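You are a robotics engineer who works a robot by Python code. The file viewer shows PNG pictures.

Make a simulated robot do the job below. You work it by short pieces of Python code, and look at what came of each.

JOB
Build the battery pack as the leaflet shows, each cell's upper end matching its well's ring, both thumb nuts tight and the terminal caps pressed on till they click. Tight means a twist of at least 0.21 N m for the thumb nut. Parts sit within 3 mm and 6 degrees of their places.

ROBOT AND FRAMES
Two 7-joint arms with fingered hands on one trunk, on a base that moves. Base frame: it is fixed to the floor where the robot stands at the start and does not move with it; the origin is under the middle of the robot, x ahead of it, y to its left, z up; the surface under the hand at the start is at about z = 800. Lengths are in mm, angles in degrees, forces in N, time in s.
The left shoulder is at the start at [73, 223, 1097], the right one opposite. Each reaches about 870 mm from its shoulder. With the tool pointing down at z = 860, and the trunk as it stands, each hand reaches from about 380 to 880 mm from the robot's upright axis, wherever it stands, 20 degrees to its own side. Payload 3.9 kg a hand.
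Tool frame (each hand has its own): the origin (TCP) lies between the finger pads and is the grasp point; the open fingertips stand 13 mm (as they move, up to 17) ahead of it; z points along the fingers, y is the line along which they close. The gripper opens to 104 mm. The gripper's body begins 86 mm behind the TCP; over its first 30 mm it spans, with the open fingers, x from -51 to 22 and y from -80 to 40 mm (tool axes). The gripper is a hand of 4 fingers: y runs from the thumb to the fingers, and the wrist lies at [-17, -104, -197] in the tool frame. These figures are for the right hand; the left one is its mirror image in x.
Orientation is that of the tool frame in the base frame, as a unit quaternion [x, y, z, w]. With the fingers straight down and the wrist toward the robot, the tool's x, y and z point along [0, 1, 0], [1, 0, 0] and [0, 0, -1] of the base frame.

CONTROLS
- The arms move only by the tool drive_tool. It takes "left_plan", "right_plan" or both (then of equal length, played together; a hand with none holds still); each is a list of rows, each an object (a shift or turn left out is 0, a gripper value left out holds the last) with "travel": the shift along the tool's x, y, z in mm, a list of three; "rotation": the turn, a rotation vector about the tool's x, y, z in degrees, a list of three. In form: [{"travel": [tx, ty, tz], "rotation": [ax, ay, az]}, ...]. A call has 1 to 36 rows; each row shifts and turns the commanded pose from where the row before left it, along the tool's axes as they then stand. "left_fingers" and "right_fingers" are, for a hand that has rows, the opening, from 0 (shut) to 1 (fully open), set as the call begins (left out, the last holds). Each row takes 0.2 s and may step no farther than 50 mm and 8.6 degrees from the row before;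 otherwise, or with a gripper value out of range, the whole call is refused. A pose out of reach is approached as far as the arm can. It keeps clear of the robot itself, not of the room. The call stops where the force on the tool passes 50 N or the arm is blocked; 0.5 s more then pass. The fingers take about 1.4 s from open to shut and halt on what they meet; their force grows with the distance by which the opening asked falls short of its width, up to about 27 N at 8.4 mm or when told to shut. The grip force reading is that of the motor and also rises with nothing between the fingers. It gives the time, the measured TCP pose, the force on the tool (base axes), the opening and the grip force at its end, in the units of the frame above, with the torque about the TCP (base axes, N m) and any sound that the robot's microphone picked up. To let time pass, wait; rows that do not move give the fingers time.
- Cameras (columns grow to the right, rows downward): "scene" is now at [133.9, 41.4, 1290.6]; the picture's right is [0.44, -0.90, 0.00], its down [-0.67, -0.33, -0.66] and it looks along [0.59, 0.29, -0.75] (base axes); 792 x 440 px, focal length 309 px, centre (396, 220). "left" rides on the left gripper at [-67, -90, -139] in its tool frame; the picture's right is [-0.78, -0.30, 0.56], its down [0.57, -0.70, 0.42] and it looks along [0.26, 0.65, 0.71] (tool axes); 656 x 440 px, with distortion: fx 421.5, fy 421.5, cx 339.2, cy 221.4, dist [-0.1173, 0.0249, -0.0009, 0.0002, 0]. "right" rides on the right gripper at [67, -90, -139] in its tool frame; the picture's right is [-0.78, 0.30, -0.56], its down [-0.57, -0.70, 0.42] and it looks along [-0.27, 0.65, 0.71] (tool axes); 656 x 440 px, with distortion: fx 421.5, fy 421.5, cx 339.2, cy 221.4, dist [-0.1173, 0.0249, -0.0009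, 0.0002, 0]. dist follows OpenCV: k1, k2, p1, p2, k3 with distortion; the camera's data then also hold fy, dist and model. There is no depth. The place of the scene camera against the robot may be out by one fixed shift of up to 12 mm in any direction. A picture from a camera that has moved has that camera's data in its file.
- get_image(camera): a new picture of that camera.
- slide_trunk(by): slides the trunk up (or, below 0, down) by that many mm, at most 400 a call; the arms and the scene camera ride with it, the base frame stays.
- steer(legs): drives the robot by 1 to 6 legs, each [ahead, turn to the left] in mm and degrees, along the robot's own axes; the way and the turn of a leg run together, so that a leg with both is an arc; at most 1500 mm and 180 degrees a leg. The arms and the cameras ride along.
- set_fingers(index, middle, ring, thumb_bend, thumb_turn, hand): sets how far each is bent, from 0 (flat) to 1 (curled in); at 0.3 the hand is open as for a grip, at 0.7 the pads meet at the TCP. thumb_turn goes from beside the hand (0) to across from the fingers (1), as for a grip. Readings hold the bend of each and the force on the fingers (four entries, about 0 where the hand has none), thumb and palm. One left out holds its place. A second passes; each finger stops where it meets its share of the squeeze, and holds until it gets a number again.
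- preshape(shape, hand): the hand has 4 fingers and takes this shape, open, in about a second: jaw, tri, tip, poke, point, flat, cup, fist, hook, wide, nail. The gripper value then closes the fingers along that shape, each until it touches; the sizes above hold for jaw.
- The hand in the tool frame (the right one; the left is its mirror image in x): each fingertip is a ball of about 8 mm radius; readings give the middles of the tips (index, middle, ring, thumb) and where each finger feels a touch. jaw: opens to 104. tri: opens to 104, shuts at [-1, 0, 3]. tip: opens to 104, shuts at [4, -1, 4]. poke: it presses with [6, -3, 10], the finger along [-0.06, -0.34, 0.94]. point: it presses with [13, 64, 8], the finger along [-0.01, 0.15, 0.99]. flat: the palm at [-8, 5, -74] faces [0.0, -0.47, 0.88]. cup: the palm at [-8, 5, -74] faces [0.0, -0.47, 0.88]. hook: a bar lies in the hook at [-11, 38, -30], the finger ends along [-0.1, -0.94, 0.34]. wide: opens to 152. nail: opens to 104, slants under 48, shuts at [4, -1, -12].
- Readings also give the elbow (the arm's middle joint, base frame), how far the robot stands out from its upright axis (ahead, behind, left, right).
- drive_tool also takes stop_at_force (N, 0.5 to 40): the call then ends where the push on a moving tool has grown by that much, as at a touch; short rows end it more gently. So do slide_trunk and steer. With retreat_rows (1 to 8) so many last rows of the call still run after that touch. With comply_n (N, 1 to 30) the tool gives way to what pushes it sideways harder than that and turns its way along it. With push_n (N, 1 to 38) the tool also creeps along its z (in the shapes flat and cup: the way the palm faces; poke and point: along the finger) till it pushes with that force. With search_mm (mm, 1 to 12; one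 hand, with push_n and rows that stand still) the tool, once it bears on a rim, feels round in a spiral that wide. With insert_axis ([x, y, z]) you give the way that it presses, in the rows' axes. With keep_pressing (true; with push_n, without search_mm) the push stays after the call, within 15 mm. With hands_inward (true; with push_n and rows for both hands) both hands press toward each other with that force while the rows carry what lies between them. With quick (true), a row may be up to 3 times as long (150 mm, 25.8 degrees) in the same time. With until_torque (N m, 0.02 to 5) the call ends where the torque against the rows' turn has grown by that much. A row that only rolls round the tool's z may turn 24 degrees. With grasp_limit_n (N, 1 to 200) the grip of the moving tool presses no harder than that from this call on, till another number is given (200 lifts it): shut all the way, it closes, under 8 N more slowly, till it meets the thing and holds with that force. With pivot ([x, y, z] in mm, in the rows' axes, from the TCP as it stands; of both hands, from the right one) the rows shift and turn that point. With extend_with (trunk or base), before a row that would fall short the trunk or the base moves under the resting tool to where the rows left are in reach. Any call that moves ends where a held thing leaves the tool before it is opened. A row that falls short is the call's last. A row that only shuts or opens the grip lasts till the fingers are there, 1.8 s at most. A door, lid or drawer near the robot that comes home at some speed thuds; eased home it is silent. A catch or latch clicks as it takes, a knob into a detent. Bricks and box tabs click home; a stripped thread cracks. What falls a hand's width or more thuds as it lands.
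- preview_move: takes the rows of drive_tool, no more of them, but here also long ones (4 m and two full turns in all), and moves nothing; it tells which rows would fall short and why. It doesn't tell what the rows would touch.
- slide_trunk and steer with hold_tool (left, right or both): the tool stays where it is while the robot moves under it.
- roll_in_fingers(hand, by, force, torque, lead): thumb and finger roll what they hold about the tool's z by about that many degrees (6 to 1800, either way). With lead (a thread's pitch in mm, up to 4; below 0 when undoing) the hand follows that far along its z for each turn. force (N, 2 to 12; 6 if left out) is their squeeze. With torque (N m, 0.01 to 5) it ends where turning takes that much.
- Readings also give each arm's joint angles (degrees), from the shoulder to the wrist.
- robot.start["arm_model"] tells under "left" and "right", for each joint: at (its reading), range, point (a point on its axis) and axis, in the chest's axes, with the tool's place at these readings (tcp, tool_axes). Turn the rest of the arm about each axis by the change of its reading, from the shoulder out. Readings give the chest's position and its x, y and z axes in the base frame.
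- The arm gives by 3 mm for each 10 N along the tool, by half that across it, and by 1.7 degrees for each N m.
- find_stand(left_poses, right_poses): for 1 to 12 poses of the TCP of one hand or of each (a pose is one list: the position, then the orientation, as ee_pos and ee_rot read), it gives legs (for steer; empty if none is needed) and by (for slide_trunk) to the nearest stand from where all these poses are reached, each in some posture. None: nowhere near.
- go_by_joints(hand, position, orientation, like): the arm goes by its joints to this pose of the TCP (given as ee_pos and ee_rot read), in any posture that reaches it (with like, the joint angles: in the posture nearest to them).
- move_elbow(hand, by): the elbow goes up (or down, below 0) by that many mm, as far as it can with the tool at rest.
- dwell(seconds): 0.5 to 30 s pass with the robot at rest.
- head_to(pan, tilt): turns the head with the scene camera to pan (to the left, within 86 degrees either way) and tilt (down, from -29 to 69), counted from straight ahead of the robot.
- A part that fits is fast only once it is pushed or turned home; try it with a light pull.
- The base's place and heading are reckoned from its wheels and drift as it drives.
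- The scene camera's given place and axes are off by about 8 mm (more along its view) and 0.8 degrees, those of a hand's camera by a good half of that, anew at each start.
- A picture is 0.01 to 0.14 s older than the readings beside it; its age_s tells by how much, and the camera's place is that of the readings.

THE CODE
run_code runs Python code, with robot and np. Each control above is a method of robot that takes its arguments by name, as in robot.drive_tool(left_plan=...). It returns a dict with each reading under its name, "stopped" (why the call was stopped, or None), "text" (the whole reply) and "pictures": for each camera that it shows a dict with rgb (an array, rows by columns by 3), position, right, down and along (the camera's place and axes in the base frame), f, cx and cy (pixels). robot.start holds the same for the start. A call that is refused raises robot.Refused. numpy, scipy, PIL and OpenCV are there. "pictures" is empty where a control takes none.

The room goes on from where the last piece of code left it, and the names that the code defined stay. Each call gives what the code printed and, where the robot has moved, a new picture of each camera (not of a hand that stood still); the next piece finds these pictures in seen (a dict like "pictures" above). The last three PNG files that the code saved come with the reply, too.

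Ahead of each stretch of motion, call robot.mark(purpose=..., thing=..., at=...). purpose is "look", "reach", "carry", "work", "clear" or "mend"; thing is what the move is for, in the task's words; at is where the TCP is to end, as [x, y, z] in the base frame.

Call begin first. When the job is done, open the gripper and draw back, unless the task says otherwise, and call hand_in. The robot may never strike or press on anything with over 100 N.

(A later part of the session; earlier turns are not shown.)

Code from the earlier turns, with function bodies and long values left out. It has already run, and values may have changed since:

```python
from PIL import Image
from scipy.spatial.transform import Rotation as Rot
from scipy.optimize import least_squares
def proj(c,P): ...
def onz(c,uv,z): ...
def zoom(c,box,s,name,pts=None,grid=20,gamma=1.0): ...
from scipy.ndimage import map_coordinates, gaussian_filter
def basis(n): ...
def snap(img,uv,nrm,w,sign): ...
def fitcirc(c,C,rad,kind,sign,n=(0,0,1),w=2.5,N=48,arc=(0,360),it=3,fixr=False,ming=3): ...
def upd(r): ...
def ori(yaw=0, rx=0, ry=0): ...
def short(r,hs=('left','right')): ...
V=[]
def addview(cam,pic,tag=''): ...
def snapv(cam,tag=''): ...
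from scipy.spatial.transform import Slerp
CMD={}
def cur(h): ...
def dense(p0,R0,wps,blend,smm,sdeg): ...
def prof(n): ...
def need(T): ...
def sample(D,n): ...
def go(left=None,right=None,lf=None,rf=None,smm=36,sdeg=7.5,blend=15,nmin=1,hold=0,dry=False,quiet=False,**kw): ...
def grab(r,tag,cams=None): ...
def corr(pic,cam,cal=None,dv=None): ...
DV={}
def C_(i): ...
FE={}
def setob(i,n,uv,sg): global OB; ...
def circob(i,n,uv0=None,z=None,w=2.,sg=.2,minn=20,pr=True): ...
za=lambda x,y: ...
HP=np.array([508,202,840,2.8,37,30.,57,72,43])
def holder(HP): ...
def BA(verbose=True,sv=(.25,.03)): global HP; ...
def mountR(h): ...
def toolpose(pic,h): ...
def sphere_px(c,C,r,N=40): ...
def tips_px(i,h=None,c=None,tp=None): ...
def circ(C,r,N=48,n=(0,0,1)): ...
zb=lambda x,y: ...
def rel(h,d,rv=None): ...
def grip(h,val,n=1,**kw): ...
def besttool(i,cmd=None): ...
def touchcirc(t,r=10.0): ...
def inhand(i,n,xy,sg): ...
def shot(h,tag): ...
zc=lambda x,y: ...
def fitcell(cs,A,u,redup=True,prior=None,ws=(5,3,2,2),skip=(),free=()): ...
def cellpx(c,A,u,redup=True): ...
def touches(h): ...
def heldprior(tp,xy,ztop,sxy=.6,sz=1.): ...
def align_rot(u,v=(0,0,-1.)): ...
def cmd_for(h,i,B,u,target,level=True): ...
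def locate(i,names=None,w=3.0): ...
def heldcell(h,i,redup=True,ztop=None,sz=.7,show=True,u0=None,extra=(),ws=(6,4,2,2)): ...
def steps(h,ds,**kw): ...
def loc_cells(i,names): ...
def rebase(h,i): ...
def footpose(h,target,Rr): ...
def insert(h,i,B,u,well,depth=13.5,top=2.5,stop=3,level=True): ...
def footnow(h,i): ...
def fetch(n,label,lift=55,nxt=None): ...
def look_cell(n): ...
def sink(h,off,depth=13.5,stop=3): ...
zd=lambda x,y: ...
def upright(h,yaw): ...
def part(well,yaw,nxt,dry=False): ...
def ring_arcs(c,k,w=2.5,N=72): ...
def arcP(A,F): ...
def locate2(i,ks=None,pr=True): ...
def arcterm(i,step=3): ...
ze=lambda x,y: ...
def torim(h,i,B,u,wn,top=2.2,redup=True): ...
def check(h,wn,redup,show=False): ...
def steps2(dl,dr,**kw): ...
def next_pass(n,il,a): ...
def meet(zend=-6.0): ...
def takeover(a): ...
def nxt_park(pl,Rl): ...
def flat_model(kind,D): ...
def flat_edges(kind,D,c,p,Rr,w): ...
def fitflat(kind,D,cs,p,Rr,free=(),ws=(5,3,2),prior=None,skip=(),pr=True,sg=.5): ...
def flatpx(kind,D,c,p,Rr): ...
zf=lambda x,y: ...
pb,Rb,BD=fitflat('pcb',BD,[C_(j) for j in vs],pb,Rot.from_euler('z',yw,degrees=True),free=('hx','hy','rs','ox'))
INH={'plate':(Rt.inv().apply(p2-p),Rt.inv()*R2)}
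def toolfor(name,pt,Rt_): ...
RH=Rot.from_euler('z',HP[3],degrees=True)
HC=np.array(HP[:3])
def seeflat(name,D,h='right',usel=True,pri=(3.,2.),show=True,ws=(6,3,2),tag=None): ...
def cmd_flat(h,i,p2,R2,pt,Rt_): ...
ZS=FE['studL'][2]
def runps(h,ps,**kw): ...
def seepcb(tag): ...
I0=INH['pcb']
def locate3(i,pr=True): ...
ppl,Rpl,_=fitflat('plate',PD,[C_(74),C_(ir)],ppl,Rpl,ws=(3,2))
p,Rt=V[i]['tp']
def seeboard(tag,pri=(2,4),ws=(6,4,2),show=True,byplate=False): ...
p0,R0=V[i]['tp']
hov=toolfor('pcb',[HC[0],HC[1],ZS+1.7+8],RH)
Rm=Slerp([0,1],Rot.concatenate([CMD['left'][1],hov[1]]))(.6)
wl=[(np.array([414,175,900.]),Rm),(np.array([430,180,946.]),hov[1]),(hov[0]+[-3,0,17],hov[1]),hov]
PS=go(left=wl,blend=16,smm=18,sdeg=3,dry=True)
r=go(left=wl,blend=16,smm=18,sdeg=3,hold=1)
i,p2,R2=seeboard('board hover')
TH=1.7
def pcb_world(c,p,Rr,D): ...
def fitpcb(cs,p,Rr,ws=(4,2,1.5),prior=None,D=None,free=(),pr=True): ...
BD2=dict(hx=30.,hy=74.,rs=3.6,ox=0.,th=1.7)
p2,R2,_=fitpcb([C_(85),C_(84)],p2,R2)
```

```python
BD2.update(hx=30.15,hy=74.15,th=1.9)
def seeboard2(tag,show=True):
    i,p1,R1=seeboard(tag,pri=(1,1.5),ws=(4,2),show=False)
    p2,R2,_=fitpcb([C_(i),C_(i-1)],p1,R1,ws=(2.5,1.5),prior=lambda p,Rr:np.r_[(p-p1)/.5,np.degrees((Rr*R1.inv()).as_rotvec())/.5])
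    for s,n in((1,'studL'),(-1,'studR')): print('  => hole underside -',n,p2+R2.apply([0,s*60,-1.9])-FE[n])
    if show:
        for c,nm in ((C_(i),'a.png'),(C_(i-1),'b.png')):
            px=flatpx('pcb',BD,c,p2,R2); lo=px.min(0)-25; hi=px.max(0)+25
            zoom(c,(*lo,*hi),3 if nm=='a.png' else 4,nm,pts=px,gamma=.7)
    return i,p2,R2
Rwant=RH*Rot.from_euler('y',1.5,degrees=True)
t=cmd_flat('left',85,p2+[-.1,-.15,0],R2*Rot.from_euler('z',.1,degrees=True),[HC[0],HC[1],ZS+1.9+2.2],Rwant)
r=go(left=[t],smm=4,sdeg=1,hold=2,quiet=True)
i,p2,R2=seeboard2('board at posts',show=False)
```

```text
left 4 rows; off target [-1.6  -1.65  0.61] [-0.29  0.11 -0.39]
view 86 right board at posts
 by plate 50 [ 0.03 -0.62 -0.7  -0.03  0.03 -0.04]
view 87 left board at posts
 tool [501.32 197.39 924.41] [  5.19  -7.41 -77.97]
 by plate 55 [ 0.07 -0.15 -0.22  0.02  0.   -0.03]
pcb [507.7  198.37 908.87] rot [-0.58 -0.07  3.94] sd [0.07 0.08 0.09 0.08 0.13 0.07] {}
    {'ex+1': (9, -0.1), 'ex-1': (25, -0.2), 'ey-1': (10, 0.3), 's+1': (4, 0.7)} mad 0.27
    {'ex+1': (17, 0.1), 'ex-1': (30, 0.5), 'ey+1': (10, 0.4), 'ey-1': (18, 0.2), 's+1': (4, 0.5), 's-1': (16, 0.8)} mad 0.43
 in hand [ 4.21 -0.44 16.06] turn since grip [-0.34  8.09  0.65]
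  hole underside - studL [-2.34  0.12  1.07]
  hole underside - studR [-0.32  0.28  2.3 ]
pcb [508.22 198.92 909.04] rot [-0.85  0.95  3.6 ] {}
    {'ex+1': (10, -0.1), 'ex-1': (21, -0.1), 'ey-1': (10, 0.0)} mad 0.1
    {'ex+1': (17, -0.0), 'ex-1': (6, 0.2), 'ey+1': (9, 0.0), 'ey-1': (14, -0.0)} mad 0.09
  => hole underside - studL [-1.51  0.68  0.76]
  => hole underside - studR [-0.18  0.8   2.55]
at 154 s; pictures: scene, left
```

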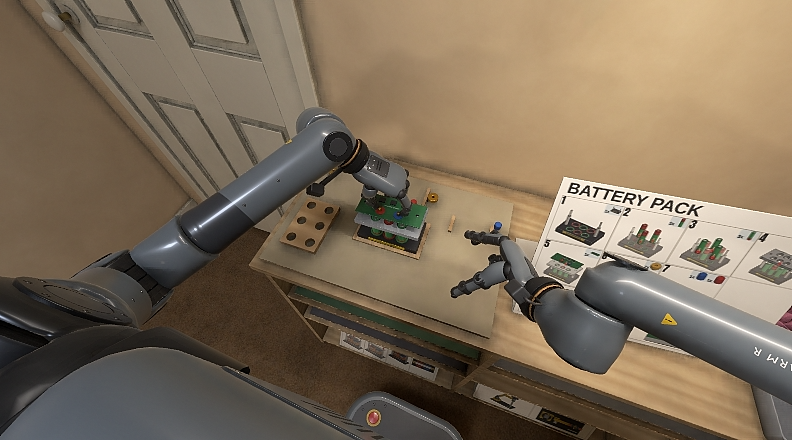

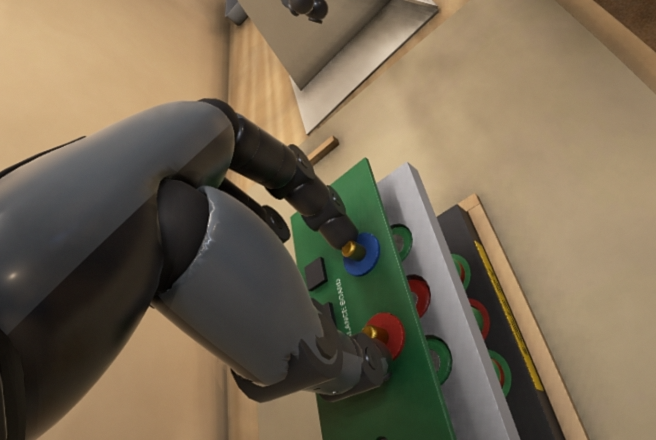

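```python
pm=p2+[-.2,-.2,0]; Rm=Rot.from_euler('xyz',[-.75,.7,3.72],degrees=True)
t=cmd_flat('left',i,pm,Rm,[HC[0],HC[1],ZS+1.9+1.8],RH*Rot.from_euler('y',.7,degrees=True))
r=go(left=[t],smm=4,sdeg=1,hold=2,quiet=True)
i,p2,R2=seeboard2('board at posts',show=True)
```

```text
left 3 rows; off target [0.89 0.13 0.18] [-0.22  0.27 -0.04]
view 88 right board at posts
 by plate 59 [ 0.02 -0.63 -0.68 -0.03  0.03 -0.04]
view 89 left board at posts
 tool [503.38 197.49 924.71] [  5.82  -6.75 -78.33]
 by plate 58 [ 0.16  0.03 -0.19  0.04  0.   -0.09]
pcb [510.17 198.58 909.15] rot [0.39 1.25 2.04] sd [0.07 0.07 0.09 0.07 0.12 0.07] {}
    {'ex+1': (10, -0.0), 'ex-1': (27, -0.1), 'ey-1': (10, 0.1), 's+1': (3, 0.5)} mad 0.12
    {'ex+1': (13, 0.1), 'ex-1': (28, 0.5), 'ey+1': (10, 0.3), 'ey-1': (18, 0.3), 's+1': (4, 0.1), 's-1': (16, 0.7)} mad 0.32
 in hand [ 4.47 -0.11 16.17] turn since grip [-0.34  9.34 -0.98]
  hole underside - studL [2.08 0.47 2.37]
  hole underside - studR [0.1  0.41 1.55]
pcb [510.91 199.15 909.2 ] rot [0.06 2.22 1.54] {}
    {'ex+1': (10, -0.1), 'ex-1': (21, -0.0), 'ey-1': (10, 0.0)} mad 0.07
    {'ex+1': (14, -0.1), 'ex-1': (9, 0.1), 'ey+1': (9, 0.0), 'ey-1': (13, -0.1)} mad 0.1
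  => hole underside - studL [3.31 1.04 1.87]
  => hole underside - studR [0.29 0.95 1.75]
at 155 s; pictures: scene, a.png, b.png
```

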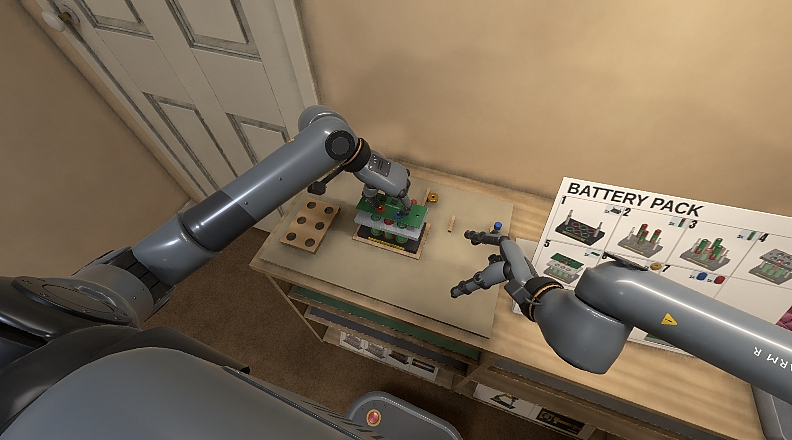

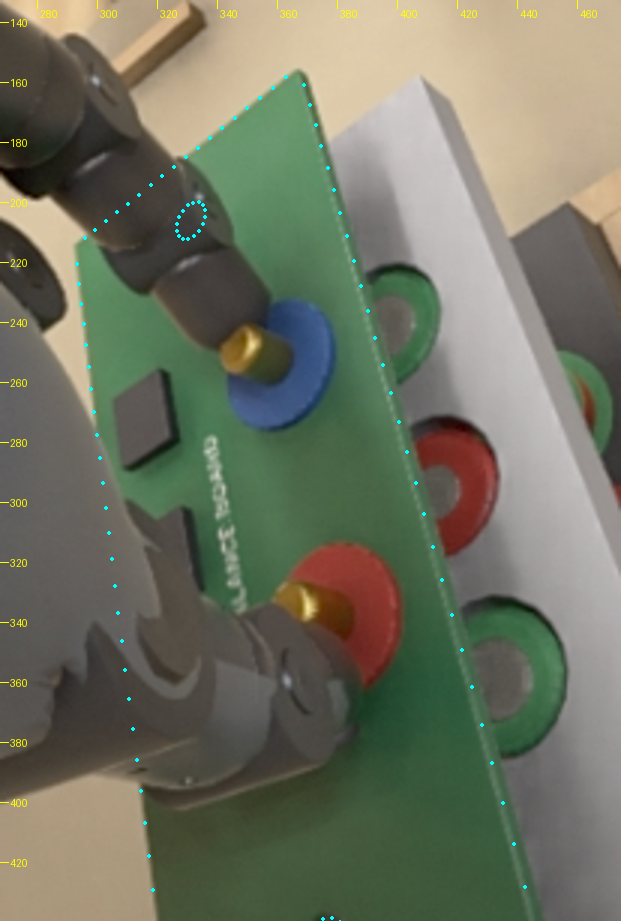

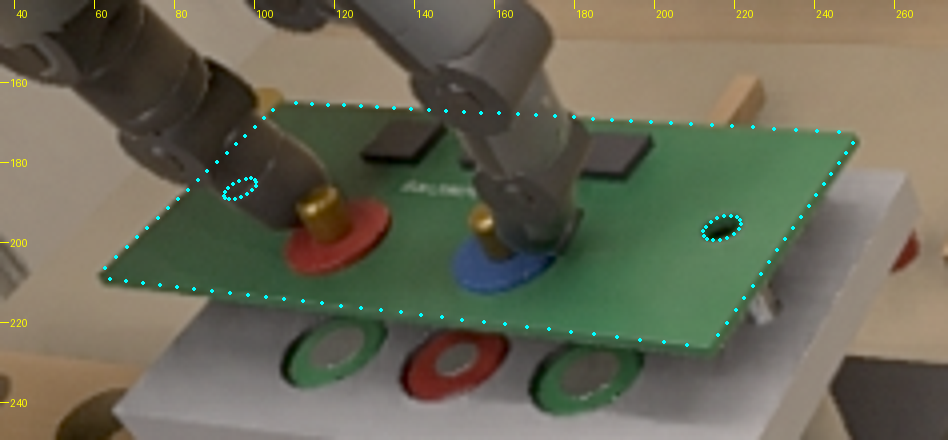

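```python
def board_to(i,p2,R2,zR,roll,pitch=1.8,dxL=0.):
    Rw=Rot.from_euler('z',HP[3]-np.degrees(dxL/120),degrees=True)*Rot.from_euler('xy',[roll,pitch],degrees=True)
    pt=FE['studR']+[0,0,zR]-Rw.apply([0,-60,-1.9])
    return cmd_flat('left',i,p2,R2,pt,Rw)
t=board_to(i,p2+[0,-.2,0],R2,1.7,2.0,dxL=.8)
p0,R0=cur('left'); half=((p0+t[0])/2,Slerp([0,1],Rot.concatenate([R0,t[1]]))(.5))
ps=[half,t,t]+[(t[0]-[0,0,z],t[1]) for z in(1,2,3,3.7,4.3)]
r=runps('left',ps,stop_at_force=2)
i,p2,R2=seeboard2('right hole on',show=True)
```

```text
off target [ 0.8  -1.63  1.11]
t 156.9 stopped: None
  left [502.4, 194.3, 923.3] rot [  9.06   0.54 -77.86] F [0.1, -0.8, -0.3] T [-0.04, -0.03, -0.01] w 43.7 gf 8.0
    tips [[-9.0, 27.4, 3.4], [10.9, -1.6, -57.2], [29.8, -4.1, -64.4], [0.1, -33.5, 3.3]] ff [7.0, 0.0, 0.0, 0.0, 6.9, 0.0] q [8.8, 45.0, -17.4, 117.1, 66.9, -72.7, -46.8] elbow [140.1, 417.2, 1075.2]
  | left_touch: [[-9.8, 22.3, 4.1], -, -, [-1.4, -27.0, 3.7]]
  | left joints allow a turn about the tool's z of: [170.0, -130.0]
  chest [0.4, -0.3, 1276.8]
view 90 right right hole on
 by plate 47 [ 0.04 -0.67 -0.66 -0.03  0.02 -0.04]
view 91 left right hole on
 tool [502.02 195.39 922.63] [  8.13  -5.6  -77.54]
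 by plate 54 [ 0.71  0.45  0.12  0.03 -0.02 -0.04]
pcb [508.55 198.03 907.24] rot [2.07 2.2  3.91] sd [0.07 0.08 0.09 0.08 0.12 0.08] {}
    {'ex+1': (12, -0.1), 'ex-1': (25, -0.1), 'ey-1': (10, 0.2), 's+1': (3, 0.7)} mad 0.19
    {'ex+1': (15, 0.1), 'ex-1': (30, 0.4), 'ey+1': (10, 0.3), 'ey-1': (18, 0.3), 's+1': (5, 0.9), 's-1': (16, 0.5)} mad 0.31
 in hand [ 3.62 -0.71 16.31] turn since grip [-0.84 10.97 -0.08]
  hole underside - studL [-1.45 -0.16  2.22]
  hole underside - studR [ 0.33  0.05 -2.11]
pcb [509.32 198.5  907.24] rot [1.85 3.31 3.67] {}
    {'ex+1': (11, -0.1), 'ex-1': (17, -0.1), 'ey-1': (9, 0.0)} mad 0.1
    {'ex+1': (16, 0.0), 'ex-1': (10, 0.2), 'ey+1': (9, -0.0), 'ey-1': (9, -0.0), 's-1': (11, 0.8)} mad 0.11
  => hole underside - studL [-0.45  0.33  1.8 ]
  => hole underside - studR [ 0.78  0.49 -2.07]
at 157 s; pictures: scene, a.png, b.png
```

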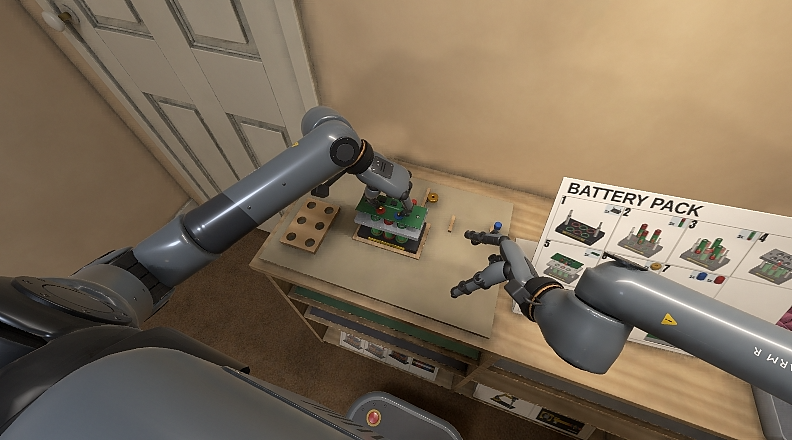

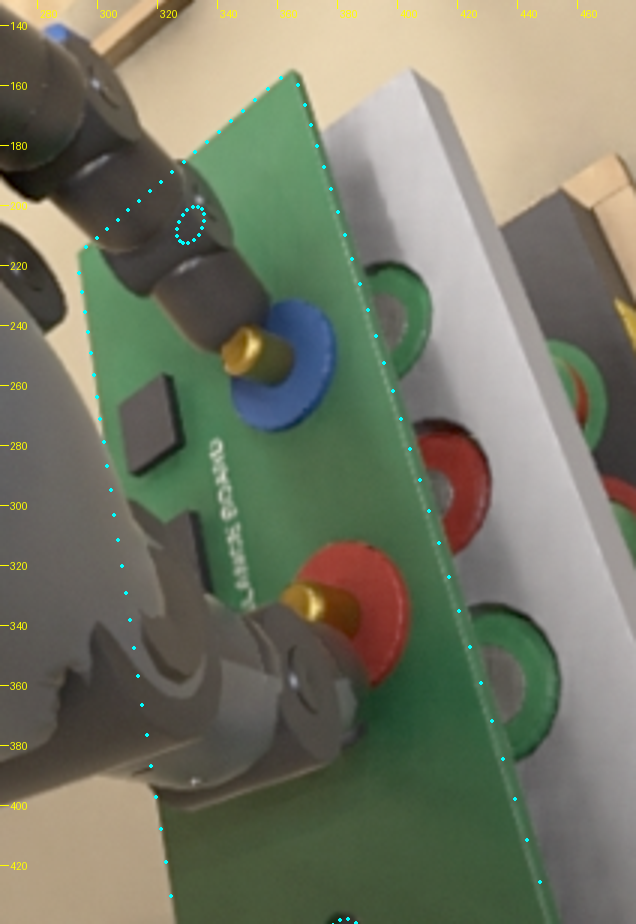

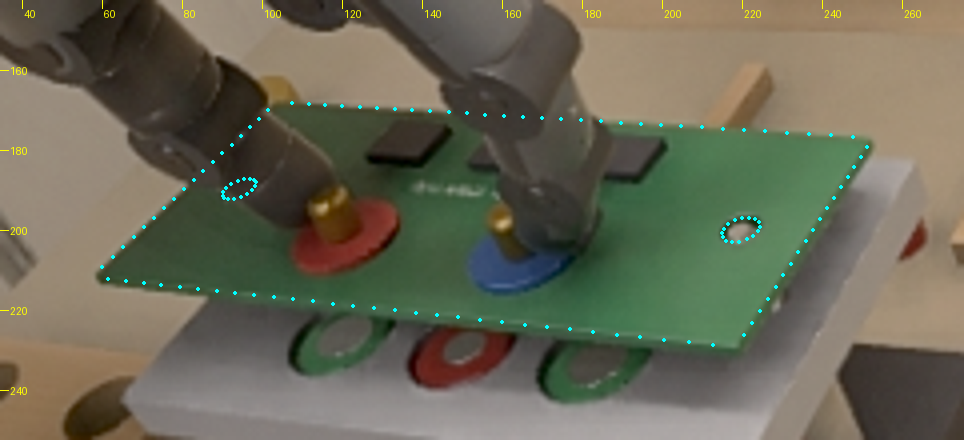

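```python
pm=p2+[-.3,-.1,0]; Rm=Rot.from_euler('xyz',[1.9,3.0,3.75],degrees=True)
t0=board_to(i,pm,Rm,-2.3,1.7,pitch=3.0,dxL=-.2)
t1=board_to(i,pm,Rm,-2.8,0.9,pitch=3.0,dxL=-.2)
t2=board_to(i,pm,Rm,-3.3,0.2,pitch=3.0,dxL=-.2)
ps=[t0,t1,t2]+[(t2[0]-[0,0,z],t2[1]) for z in(1,2)]
r=runps('left',ps,stop_at_force=1.5)
i,p2,R2=seeboard2('both on?',show=True)
```

```text
off target [ 0.82 -2.08 -0.5 ]
t 158.4 stopped: None
  left [502.4, 194.1, 916.8] rot [  8.99  -1.13 -78.58] F [-0.3, 0.4, 0.2] T [-0.03, 0.0, 0.01] w 43.7 gf 7.6
    tips [[-9.0, 27.4, 3.4], [10.9, -1.6, -57.2], [29.8, -4.1, -64.4], [0.1, -33.5, 3.3]] ff [7.0, 0.0, 0.0, 0.0, 6.8, 0.0] q [8.1, 44.6, -16.8, 116.0, 68.6, -71.4, -49.4] elbow [136.5, 416.1, 1071.9]
  | left_touch: [[-9.5, 21.9, 3.9], -, -, [-2.4, -27.0, 3.5]]
  | left joints allow a turn about the tool's z of: [170.0, -120.0]
  chest [0.3, -0.2, 1276.8]
view 92 right both on?
 by plate 50 [ 0.02 -0.66 -0.66 -0.03  0.03 -0.04]
view 93 left both on?
 tool [502.14 195.08 917.18] [  6.83  -7.12 -78.23]
 by plate 53 [ 0.67  0.68 -0.34  0.04 -0.01 -0.  ]
pcb [508.91 197.06 901.08] rot [0.41 1.68 3.26] sd [0.07 0.08 0.09 0.07 0.12 0.08] {}
    {'ex+1': (12, 0.1), 'ex-1': (25, -0.1), 'ey-1': (10, 0.1), 's+1': (4, 0.7)} mad 0.21
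    {'ex+1': (16, -0.1), 'ex-1': (27, 0.4), 'ey+1': (9, 0.1), 'ey-1': (18, 0.2), 's+1': (5, 0.1), 's-1': (14, 0.5)} mad 0.33
 in hand [ 3.69 -0.36 16.54] turn since grip [-0.7  10.66  0.15]
  hole underside - studL [-0.46 -1.11 -5.67]
  hole underside - studR [ 0.11 -1.05 -6.54]
pcb [509.71 197.58 901.01] rot [0.13 2.86 2.92] {}
    {'ex+1': (11, -0.1), 'ex-1': (20, -0.1), 'ey-1': (9, 0.0)} mad 0.09
    {'ex+1': (15, -0.1), 'ex-1': (9, 0.6), 'ey+1': (9, 0.0), 'ey-1': (5, -0.1), 's+1': (3, -0.5), 's-1': (7, 0.7)} mad 0.16
  => hole underside - studL [ 0.65 -0.58 -6.24]
  => hole underside - studR [ 0.51 -0.56 -6.51]
at 158 s; pictures: scene, left, a.png, b.png
```

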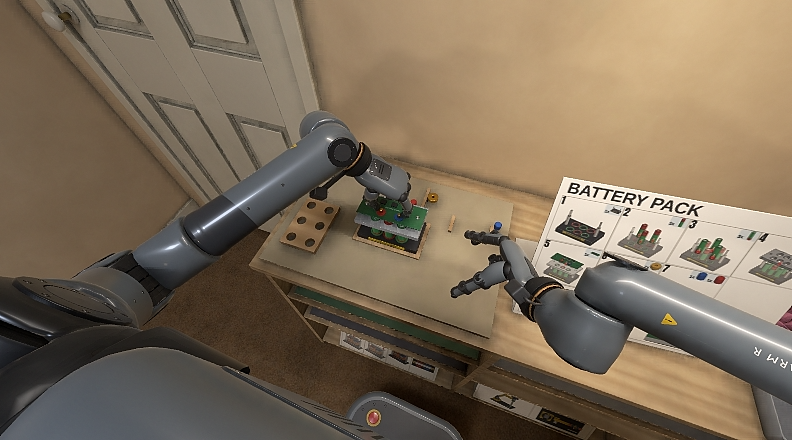

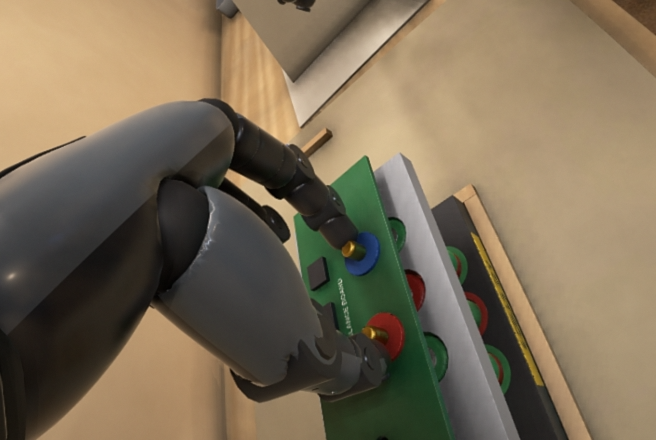

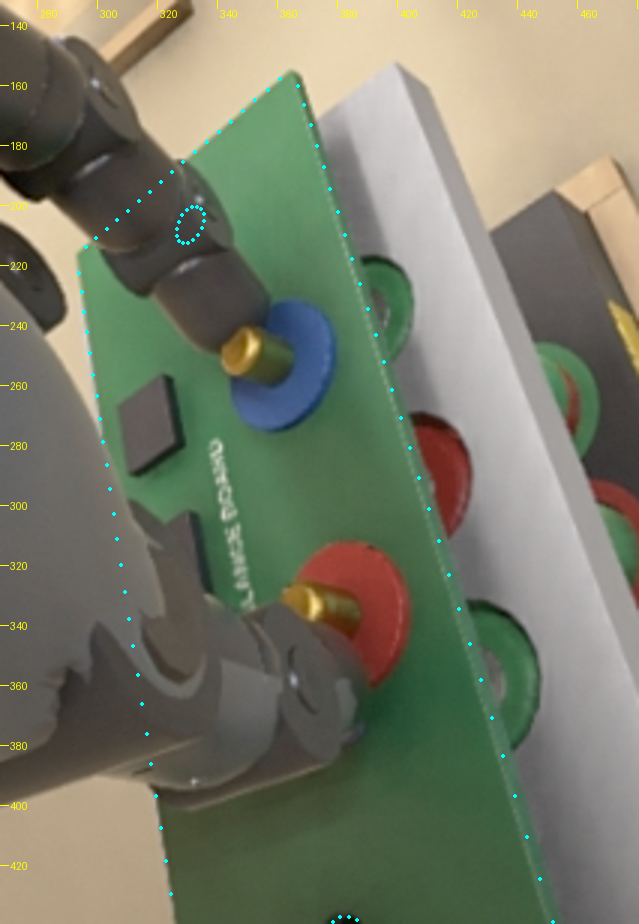

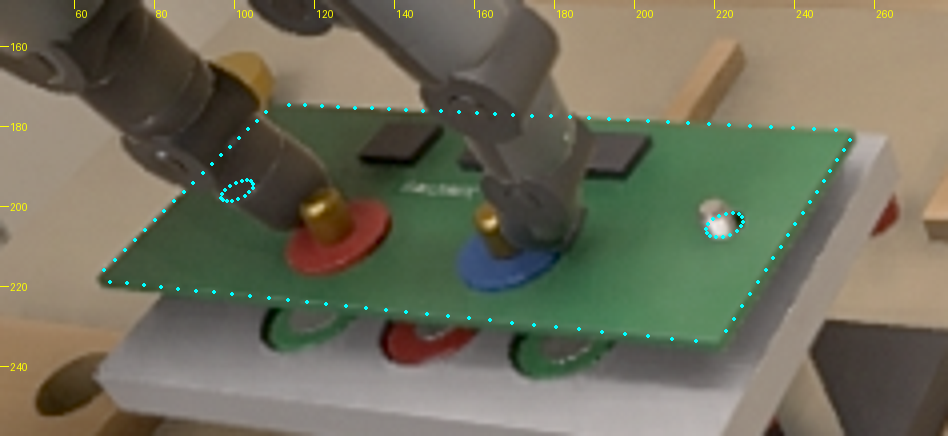

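```python
r=steps('left',[[-.3,.4,-2],[0,0,-2.5],[0,0,-2],[0,0,-1.5],[0,0,-1],[0,0,-.8],[0,0,-.7]],stop_at_force=2)
i,p2,R2=seeboard2('board down',show=False)
if p2[2]<892.8:
    robot.mark(purpose="clear",thing="balance board",at=[502.,196.,950.])
    r=grip('left',0.56)
    ir=snapv('right','board released'); V[ir]['pic']=dict(V[80]['pic'],rgb=V[ir]['pic']['rgb']); V[ir]['tp']=V[80]['tp']; DV[ir]=DV[92].copy()
    pB,RB,_=fitpcb([C_(ir)],np.r_[HC[:2],890.7],RH,ws=(3,2),prior=lambda p,Rr:np.r_[(p[:2]-HC[:2])/.5,np.degrees((Rr*RH.inv()).as_rotvec())/.5])
    zoom(C_(ir),(40,130,360,340),3,'a.png',gamma=.7)
```

```text
off target [ 1.02 -1.68  0.3 ]
t 160.2 stopped: None
  left [502.3, 194.9, 907.1] rot [  8.99  -1.13 -78.58] F [0.0, -0.5, -0.4] T [-0.02, -0.03, 0.01] w 43.7 gf 8.0
    tips [[-9.0, 27.4, 3.4], [10.9, -1.6, -57.2], [29.8, -4.1, -64.4], [1.2, -33.1, 3.2]] ff [6.9, 0.0, 0.0, 0.0, 6.8, 0.1] q [7.7, 44.3, -17.4, 115.1, 68.2, -70.6, -50.3] elbow [135.5, 416.7, 1071.8]
  | left_touch: [[-10.0, 22.0, 3.7], -, -, [-1.4, -26.4, 3.6]]
  | left joints allow a turn about the tool's z of: [170.0, -120.0]
  chest [0.4, -0.2, 1276.8]
view 94 right board down
 by plate 67 [ 0.1  -0.64 -0.75 -0.03  0.03 -0.05]
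view 95 left board down
 tool [501.71 196.24 907.19] [  6.82  -7.08 -78.08]
 by plate 55 [ 0.85  0.07  0.23  0.04 -0.02 -0.07]
pcb [508.93 197.64 892.11] rot [0.39 0.43 3.23] sd [0.07 0.07 0.09 0.07 0.12 0.07] {}
    {'ex+1': (11, -0.0), 'ex-1': (25, -0.1), 'ey-1': (10, 0.1), 's+1': (4, 0.3)} mad 0.13
    {'ex+1': (19, -0.0), 'ex-1': (28, 0.3), 'ey+1': (9, 0.2), 'ey-1': (18, 0.2), 's+1': (4, -0.1), 's-1': (13, 0.3)} mad 0.24
 in hand [ 4.03 -0.31 16.14] turn since grip [-0.74  9.38 -0.01]
  hole underside - studL [ -0.38  -0.53 -14.66]
  hole underside - studR [  0.15  -0.47 -15.48]
pcb [509.55 197.94 892.06] rot [0.18 1.06 2.89] {}
    {'ex+1': (10, -0.1), 'ex-1': (24, -0.2), 'ey-1': (9, 0.0)} mad 0.15
    {'ex+1': (19, -0.0), 'ex-1': (30, 0.2), 'ey+1': (10, 0.1), 'ey-1': (18, -0.0), 's-1': (10, 0.6)} mad 0.15
  => hole underside - studL [  0.57  -0.22 -15.14]
  => hole underside - studR [  0.38  -0.2  -15.52]
t 161.7 stopped: None
  left [502.3, 194.9, 907.5] rot [  8.99  -1.13 -78.58] F [-0.8, 0.4, -0.3] T [0.02, 0.01, 0.03] w 58.8 gf 0.0
    tips [[-9.7, 35.2, 4.6], [11.2, -3.7, -45.8], [30.1, -6.4, -55.2], [0.7, -37.4, 3.2]] ff [0.0, 0.0, 0.1, 0.1, 0.0, 0.0] q [7.7, 44.3, -17.4, 115.1, 68.2, -70.6, -50.3] elbow [135.5, 416.7, 1071.8]
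  | left joints allow a turn about the tool's z of: [170.0, -120.0]
  chest [0.3, -0.2, 1276.8]
view 96 right board released
pcb [509.62 197.81 891.61] rot [-0.17  0.05  2.98] {}
    {'ex+1': (17, -0.0), 'ex-1': (30, -0.1), 'ey+1': (10, -0.0), 'ey-1': (18, 0.0), 's-1': (11, 0.4)} mad 0.11
at 162 s; pictures: scene, left, a.png
```

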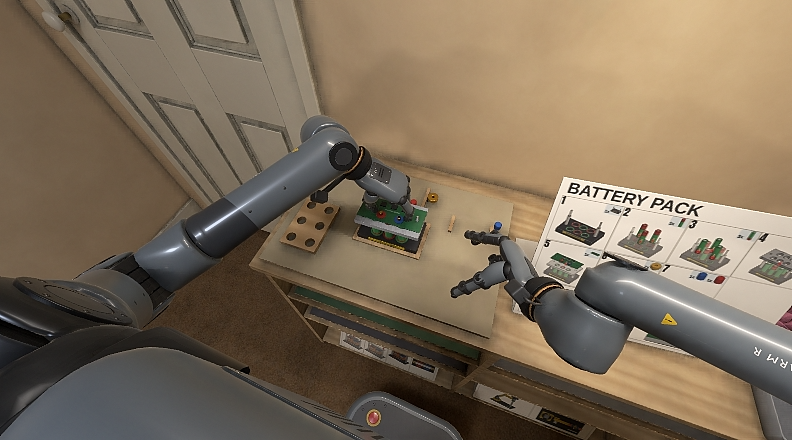

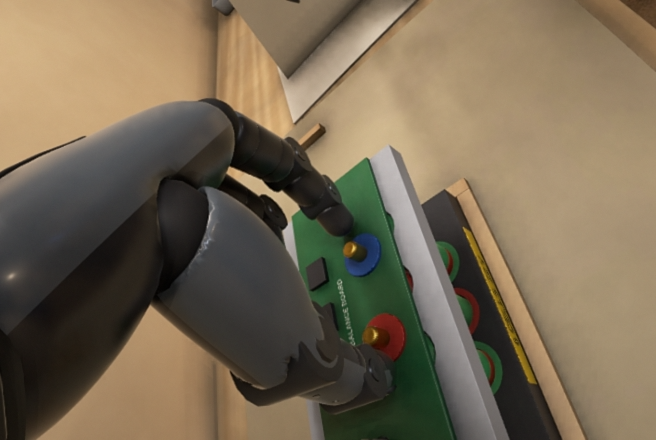

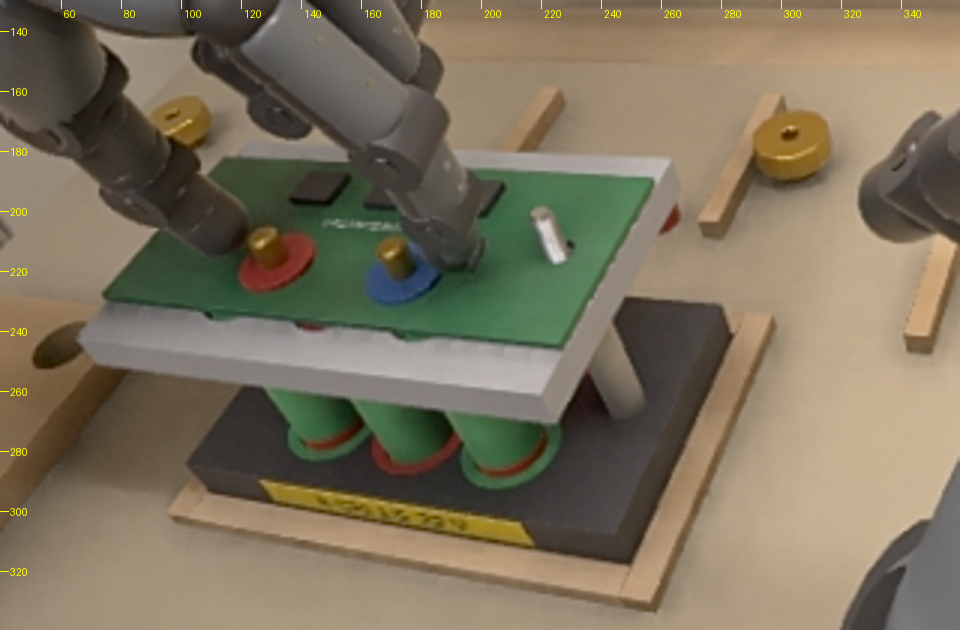

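```python
def nut_model(c,T,u,D):
    """T: centre of the top face, u: axis pointing down"""
    o=np.array(c['position']); d=o-T; dp=d-u*(d@u); Dd=np.linalg.norm(dp); e1=dp/Dd; e2=np.cross(u,e1); a=np.arccos(min(D['R']/Dd,1)); out=[]
    for th in np.linspace(a*1.08,2*np.pi-a*1.08,26):
        n=np.cos(th)*e1+np.sin(th)*e2; out.append(('top',T+u*D['ch']*.5+(D['R']-D['ch']*.35)*n,-np.sin(th)*e1+np.cos(th)*e2,T+u*2))
    for th in np.linspace(-a*.92,a*.92,26):
        n=np.cos(th)*e1+np.sin(th)*e2; out.append(('low',T+u*(D['h']-D['ch']*.5)+(D['R']-D['ch']*.35)*n,-np.sin(th)*e1+np.cos(th)*e2,T+u*2))
    return out
def fitnut(cs,T,u=(0,0,-1.),D=None,free=(),ws=(4,2.5,1.5),prior=None,kind='gold',fixu=False,pr=True,holes=True):
    D=dict(D or ND); e1,e2,u0=basis(u); x=np.r_[T,0,0,[D[k] for k in free]]
    def un(x):
        D.update(dict(zip(free,x[5:]))); v=u0+e1*x[3]+e2*x[4]; return x[:3],v/np.linalg.norm(v)
    for w in ws:
        T,u=un(x); E=[];H=[]
        for c in cs:
            m=nut_model(c,T,u,D); P=np.array([q[1] for q in m]); uv=proj(c,P); tg=proj(c,P+.1*np.array([q[2] for q in m]))-uv
            nr=np.c_[tg[:,1],-tg[:,0]]; nr/=np.linalg.norm(nr,axis=1)[:,None]; nr*=np.sign(((uv-proj(c,[q[3] for q in m]))*nr).sum(1))[:,None]
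            a=c['rgb'].astype(float); r_,g_,b_=a[...,0],a[...,1],a[...,2]
            sat,lo,hi={'gold':((r_-b_)/(r_+b_+12),.48,.42),'red':((r_-g_)/(r_+g_+12),.33,.25),'blue':((b_-r_)/(r_+b_+12),.12,.05)}[kind]
            g=lambda im,e,d:map_coordinates(im,(e+nr*d)[:,::-1].T,order=1,mode='nearest')
            e,s,ok=snap(sat*200,uv,nr,w,-1); ok&=(s>5)&(g(sat,e,-2)>lo)&(g(sat,e,2.5)<hi); E.append((e,nr,ok,np.array([q[0] for q in m])))
            f=fitcirc(c,T,D['rh'],'r',1,n=u,w=min(w,2.5),N=32,fixr=True) if (holes and kind=='gold') else None
            H.append(f['uv'] if f and f['n']>=16 else None)
        def f(x):
            T,u=un(x); o=[]
            for c,(e,nr,ok,K),h in zip(cs,E,H):
                d=((proj(c,[q[1] for q in nut_model(c,T,u,D)])-e)*nr).sum(1)[ok]/.5; o.append(d/(1+(d/1.5)**2)**.35)
                if h is not None: d=(proj(c,T)[0]-h)/.3; o.append(d/(1+(d/3)**2)**.35)
            if prior: o.append(prior(T,u))
            o.append(x[3:5]/(.001 if fixu else .2)); return np.concatenate(o)
        x=least_squares(f,x,x_scale=np.r_[1,1,1,.05,.05,np.ones(len(free))]).x
    T,u=un(x)
    if pr:
        print(kind,T,'tilt',np.degrees(u[:2]),{k:round(float(D[k]),2) for k in free})
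        for c,(e,nr,ok,K),h in zip(cs,E,H):
            d=((proj(c,[q[1] for q in nut_model(c,T,u,D)])-e)*nr).sum(1); print('   ',{str(k):(int((ok&(K==k)).sum()),round(float(np.median(d[ok&(K==k)])),2)) for k in sorted(set(K)) if (ok&(K==k)).any()},'hole',None if h is None else proj(c,T)[0]-h)
    return T,u,D
def nutpx(c,T,u,D): return proj(c,np.vstack([[q[1] for q in nut_model(c,T,u,D)]]+([circ(T,D['rh'],10,u)] if D['rh'] else [])))
def tilesheet(items,name,half=30,s=6,cols=4,gamma=.7):
    tl=[]
    for c,P,px in items:
        uv=proj(c,P)[0]; im=np.zeros((440+200,800+200,3),np.uint8); im[100:100+c['rgb'].shape[0],100:100+c['rgb'].shape[1]]=c['rgb']
        x0,y0=int(uv[0])-half+100,int(uv[1])-half+100
        zoom(im,(x0,y0,x0+2*half,y0+2*half),s,'/tmp/t.png',pts=None if px is None else px+100,grid=0,gamma=gamma); tl.append(np.array(Image.open('/tmp/t.png').resize((2*half*s,2*half*s))))
    while len(tl)%cols: tl.append(tl[0]*0)
    Image.fromarray(np.vstack([np.hstack(tl[k:k+cols]) for k in range(0,len(tl),cols)])).save(name)
ND=dict(R=14.,h=9.,ch=1.,rh=3.)
locate2(46,pr=False); locate2(10,pr=False)
vR=(10,15,19,62,63,96); TR,_,ND=fitnut([C_(j) for j in vR],FE['nutR'],free=('R','h'),fixu=True)
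vL=(46,10,12,36,66,40); TL,_,_=fitnut([C_(j) for j in vL],FE['nutL'],fixu=True)
dn=np.array([0,0,-1.])
tilesheet([(C_(j),TR+[0,0,-5],nutpx(C_(j),TR,dn,ND)) for j in vR]+[(C_(j),TL+[0,0,-5],nutpx(C_(j),TL,dn,ND)) for j in vL],'a.png',half=32,s=5)
CD=dict(R=8.,h=14.,ch=1.,rh=0)
vC=(10,12,62,56,8); TCr,_,CD=fitnut([C_(j) for j in vC],FE['capR'],D=CD,kind='red',free=('R','h'),fixu=True)
vB=(15,17,46,66,2); TCb,_,_=fitnut([C_(j) for j in vB],FE['capB'],D=CD,kind='blue',fixu=True)
tilesheet([(C_(j),TCr+[0,0,-5],nutpx(C_(j),TCr,dn,CD)) for j in vC]+[(C_(j),TCb+[0,0,-5],nutpx(C_(j),TCb,dn,CD)) for j in vB],'b.png',half=24,s=5,cols=5)
```

```text
gold [641.22 138.23 827.48] tilt [0.02 0.01] {'R': 14.04, 'h': 8.4}
    {'low': (25, -0.05), 'top': (26, -0.06)} hole [-0.14 -0.53]
    {'low': (22, 0.13), 'top': (26, -0.13)} hole [-0.21 -0.41]
    {'low': (26, 0.19), 'top': (26, -0.14)} hole [-0.29 -0.14]
    {'low': (22, 0.09), 'top': (26, 0.18)} hole [-0.02 -0.33]
    {'low': (15, -0.49), 'top': (25, -0.09)} hole [ 0.39 -0.82]
    {'low': (17, 0.24), 'top': (26, 0.04)} hole [ 0.25 -0.41]
gold [623.46 423.22 828.47] tilt [0.03 0.01] {}
    {'low': (20, 0.01), 'top': (16, -0.09)} hole [ 0.04 -0.46]
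    {'low': (17, 0.29), 'top': (26, -0.11)} hole [-0.34  0.56]
    {'low': (17, 0.25), 'top': (26, -0.03)} hole [-0.33  0.12]
    {'low': (22, -0.15), 'top': (18, 0.18)} hole [ 0.46 -0.56]
    {'low': (24, -0.27), 'top': (13, 0.27)} hole [ 0.09 -1.08]
    {'low': (25, 0.27), 'top': (26, -0.89)} hole [1.87 0.81]
red [607.19 180.03 826.74] tilt [0. 0.] {'R': 8.44, 'h': 15.0}
    {'low': (26, 0.05), 'top': (26, 0.01)} hole None
    {'low': (26, -0.05), 'top': (26, 0.16)} hole None
    {'low': (26, 0.13), 'top': (24, -0.43)} hole None
    {'low': (26, -0.04), 'top': (26, -0.03)} hole None
    {'low': (26, -0.03), 'top': (5, -0.04)} hole None
blue [620.58 -36.58 827.28] tilt [ 0.01 -0.01] {}
    {'low': (12, 0.14), 'top': (26, 0.11)} hole None
    {'low': (10, 0.43), 'top': (15, 0.18)} hole None
    {'low': (7, 0.77), 'top': (26, 0.01)} hole None
    {'low': (7, 0.7), 'top': (26, 0.29)} hole None
    {'low': (26, 0.54), 'top': (26, 0.42)} hole None
at 162 s; pictures: a.png, t.png, b.png
```

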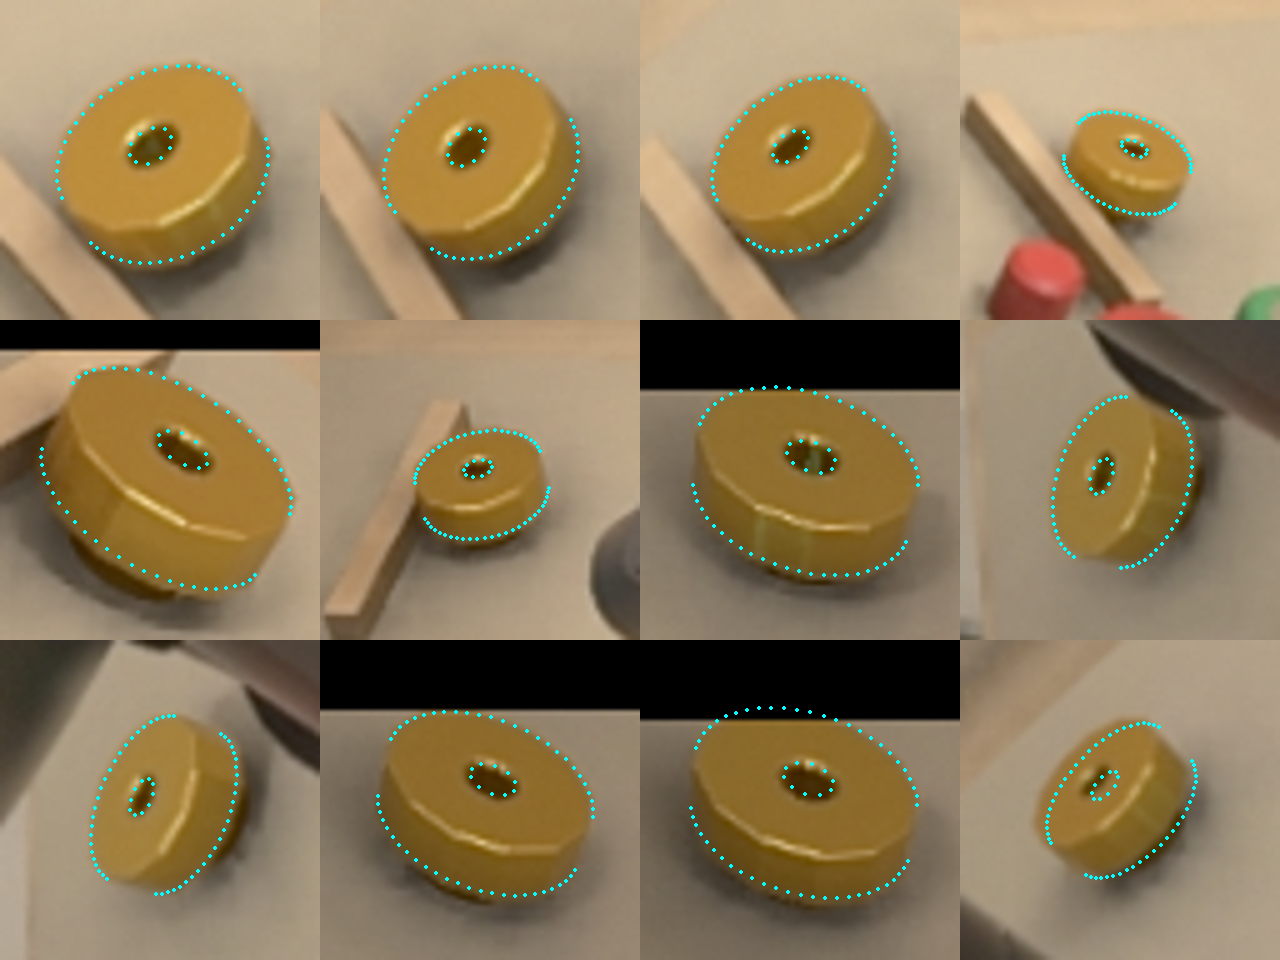

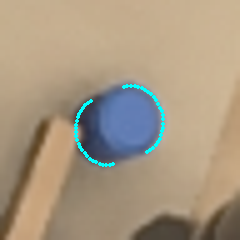

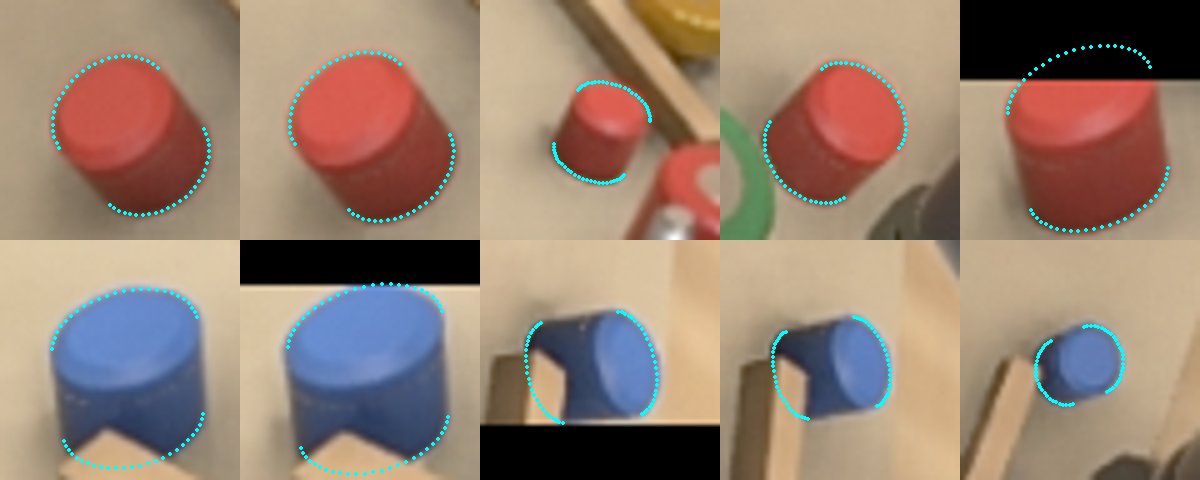

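```python
print('wall foot',onz(C_(0),(341,134),810),onz(C_(0),(560,187),810),onz(C_(1),(362,165),810),onz(C_(1),(520,18),810),onz(C_(80),(120,133),810),onz(C_(80),(400,133),810))
TL[2]=827.6
PIN={'left':np.array([-4.2,-0.8,3.5]),'right':np.array([4.2,-0.8,3.5])}
Rn=ori(yaw=-22); gN=TL+[0,0,-4]-Rn.apply(PIN['left'])
p0,R0=V[95]['tp']; CMD['left']=(p0+[.4,0,0],CMD['left'][1])
wl=[(p0+[0,0,42],CMD['left'][1]),(np.array([565,320,945.]),ori(yaw=-48)),(gN+[0,0,55],Rn),(gN+[0,0,16],Rn)]
PS=go(left=wl,blend=16,smm=30,dry=True)
```

```text
wall foot [728.31 490.04 810.  ] [762.55 -67.89 810.  ] [735.56 435.34 810.  ] [779.06 144.82 810.  ] [726.96 481.46 810.  ] [752.53  57.92 810.  ]
14 rows; every row is in reach
left fingertips at the last pose, as now bent (base frame): [[655.0, 403.0, 839.0], [626.0, 438.0, 889.0], [630.0, 457.0, 898.0], [590.0, 440.0, 840.0]]
at 162 s; pictures: scene
```

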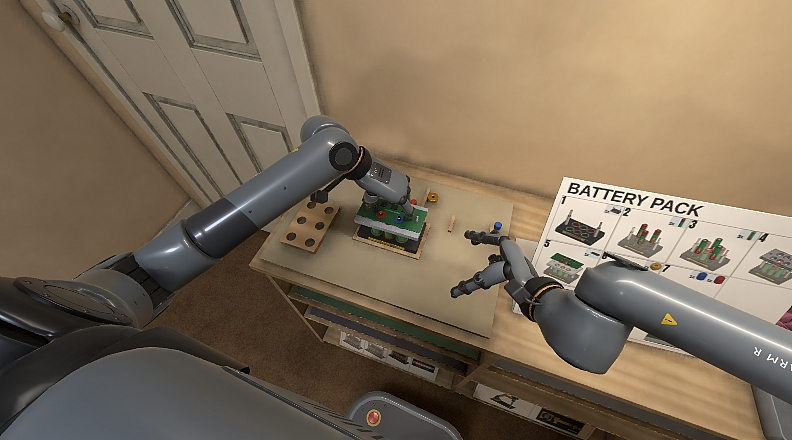

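```python
robot.mark(purpose="reach",thing="left thumb nut",at=[float(x) for x in gN])
r=go(left=wl,blend=16,smm=28,hold=1)
def seeround(h,T0,D,kind,tag,extra=(),show=True,fixu=True,sz=.3,u=(0,0,-1.),ws=(6,3,2)):
    i=shot(h,tag); c=C_(i)
    T,u,_=fitnut([c]+[C_(j) for j in extra],T0,u,D=D,kind=kind,fixu=fixu,ws=ws,prior=lambda T,u:np.r_[(T-T0)/[3,3,sz]])
    p,Rt=V[i]['tp']; print(' top in hand',Rt.inv().apply(T-p))
    if show: zoom(c,(*(proj(c,T)[0]-70),*(proj(c,T)[0]+70)),5,'a.png',pts=nutpx(c,T,u,D),gamma=.7)
    return i,T,u
i,T,u=seeround('left',TL,ND,'gold','over nut L')
```

```text
left 15 rows; off target [-0.18 -1.01 -1.7 ] [-0.   -0.   -0.17]
t 165.1 stopped: None
  left [625.6, 425.8, 841.4] rot [  0.     0.   -22.17] F [-0.2, -0.4, -0.4] T [0.04, 0.02, 0.0] w 58.8 gf 0.1
    tips [[-9.7, 35.2, 4.6], [11.2, -3.7, -45.8], [30.2, -7.4, -54.2], [0.7, -37.4, 3.2]] ff [0.0, 0.1, 0.0, 0.1, 0.0, 0.0] q [19.8, 41.2, -9.1, 71.5, 58.5, -55.4, -26.9] elbow [199.6, 399.2, 1079.8]
  | left joints allow a turn about the tool's z of: [40.0, -140.0]
  chest [0.3, -0.2, 1276.8]
view 97 left over nut L
 tool [625.5  425.94 842.43] [  0.18   0.09 -21.94]
gold [624.17 423.92 828.07] tilt [0.01 0.  ] {}
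    {'low': (22, -0.23), 'top': (26, -0.31)} hole [-0.23  0.13]
 top in hand [-2.42 -0.44 14.35]
at 165 s; pictures: scene, left, a.png
```

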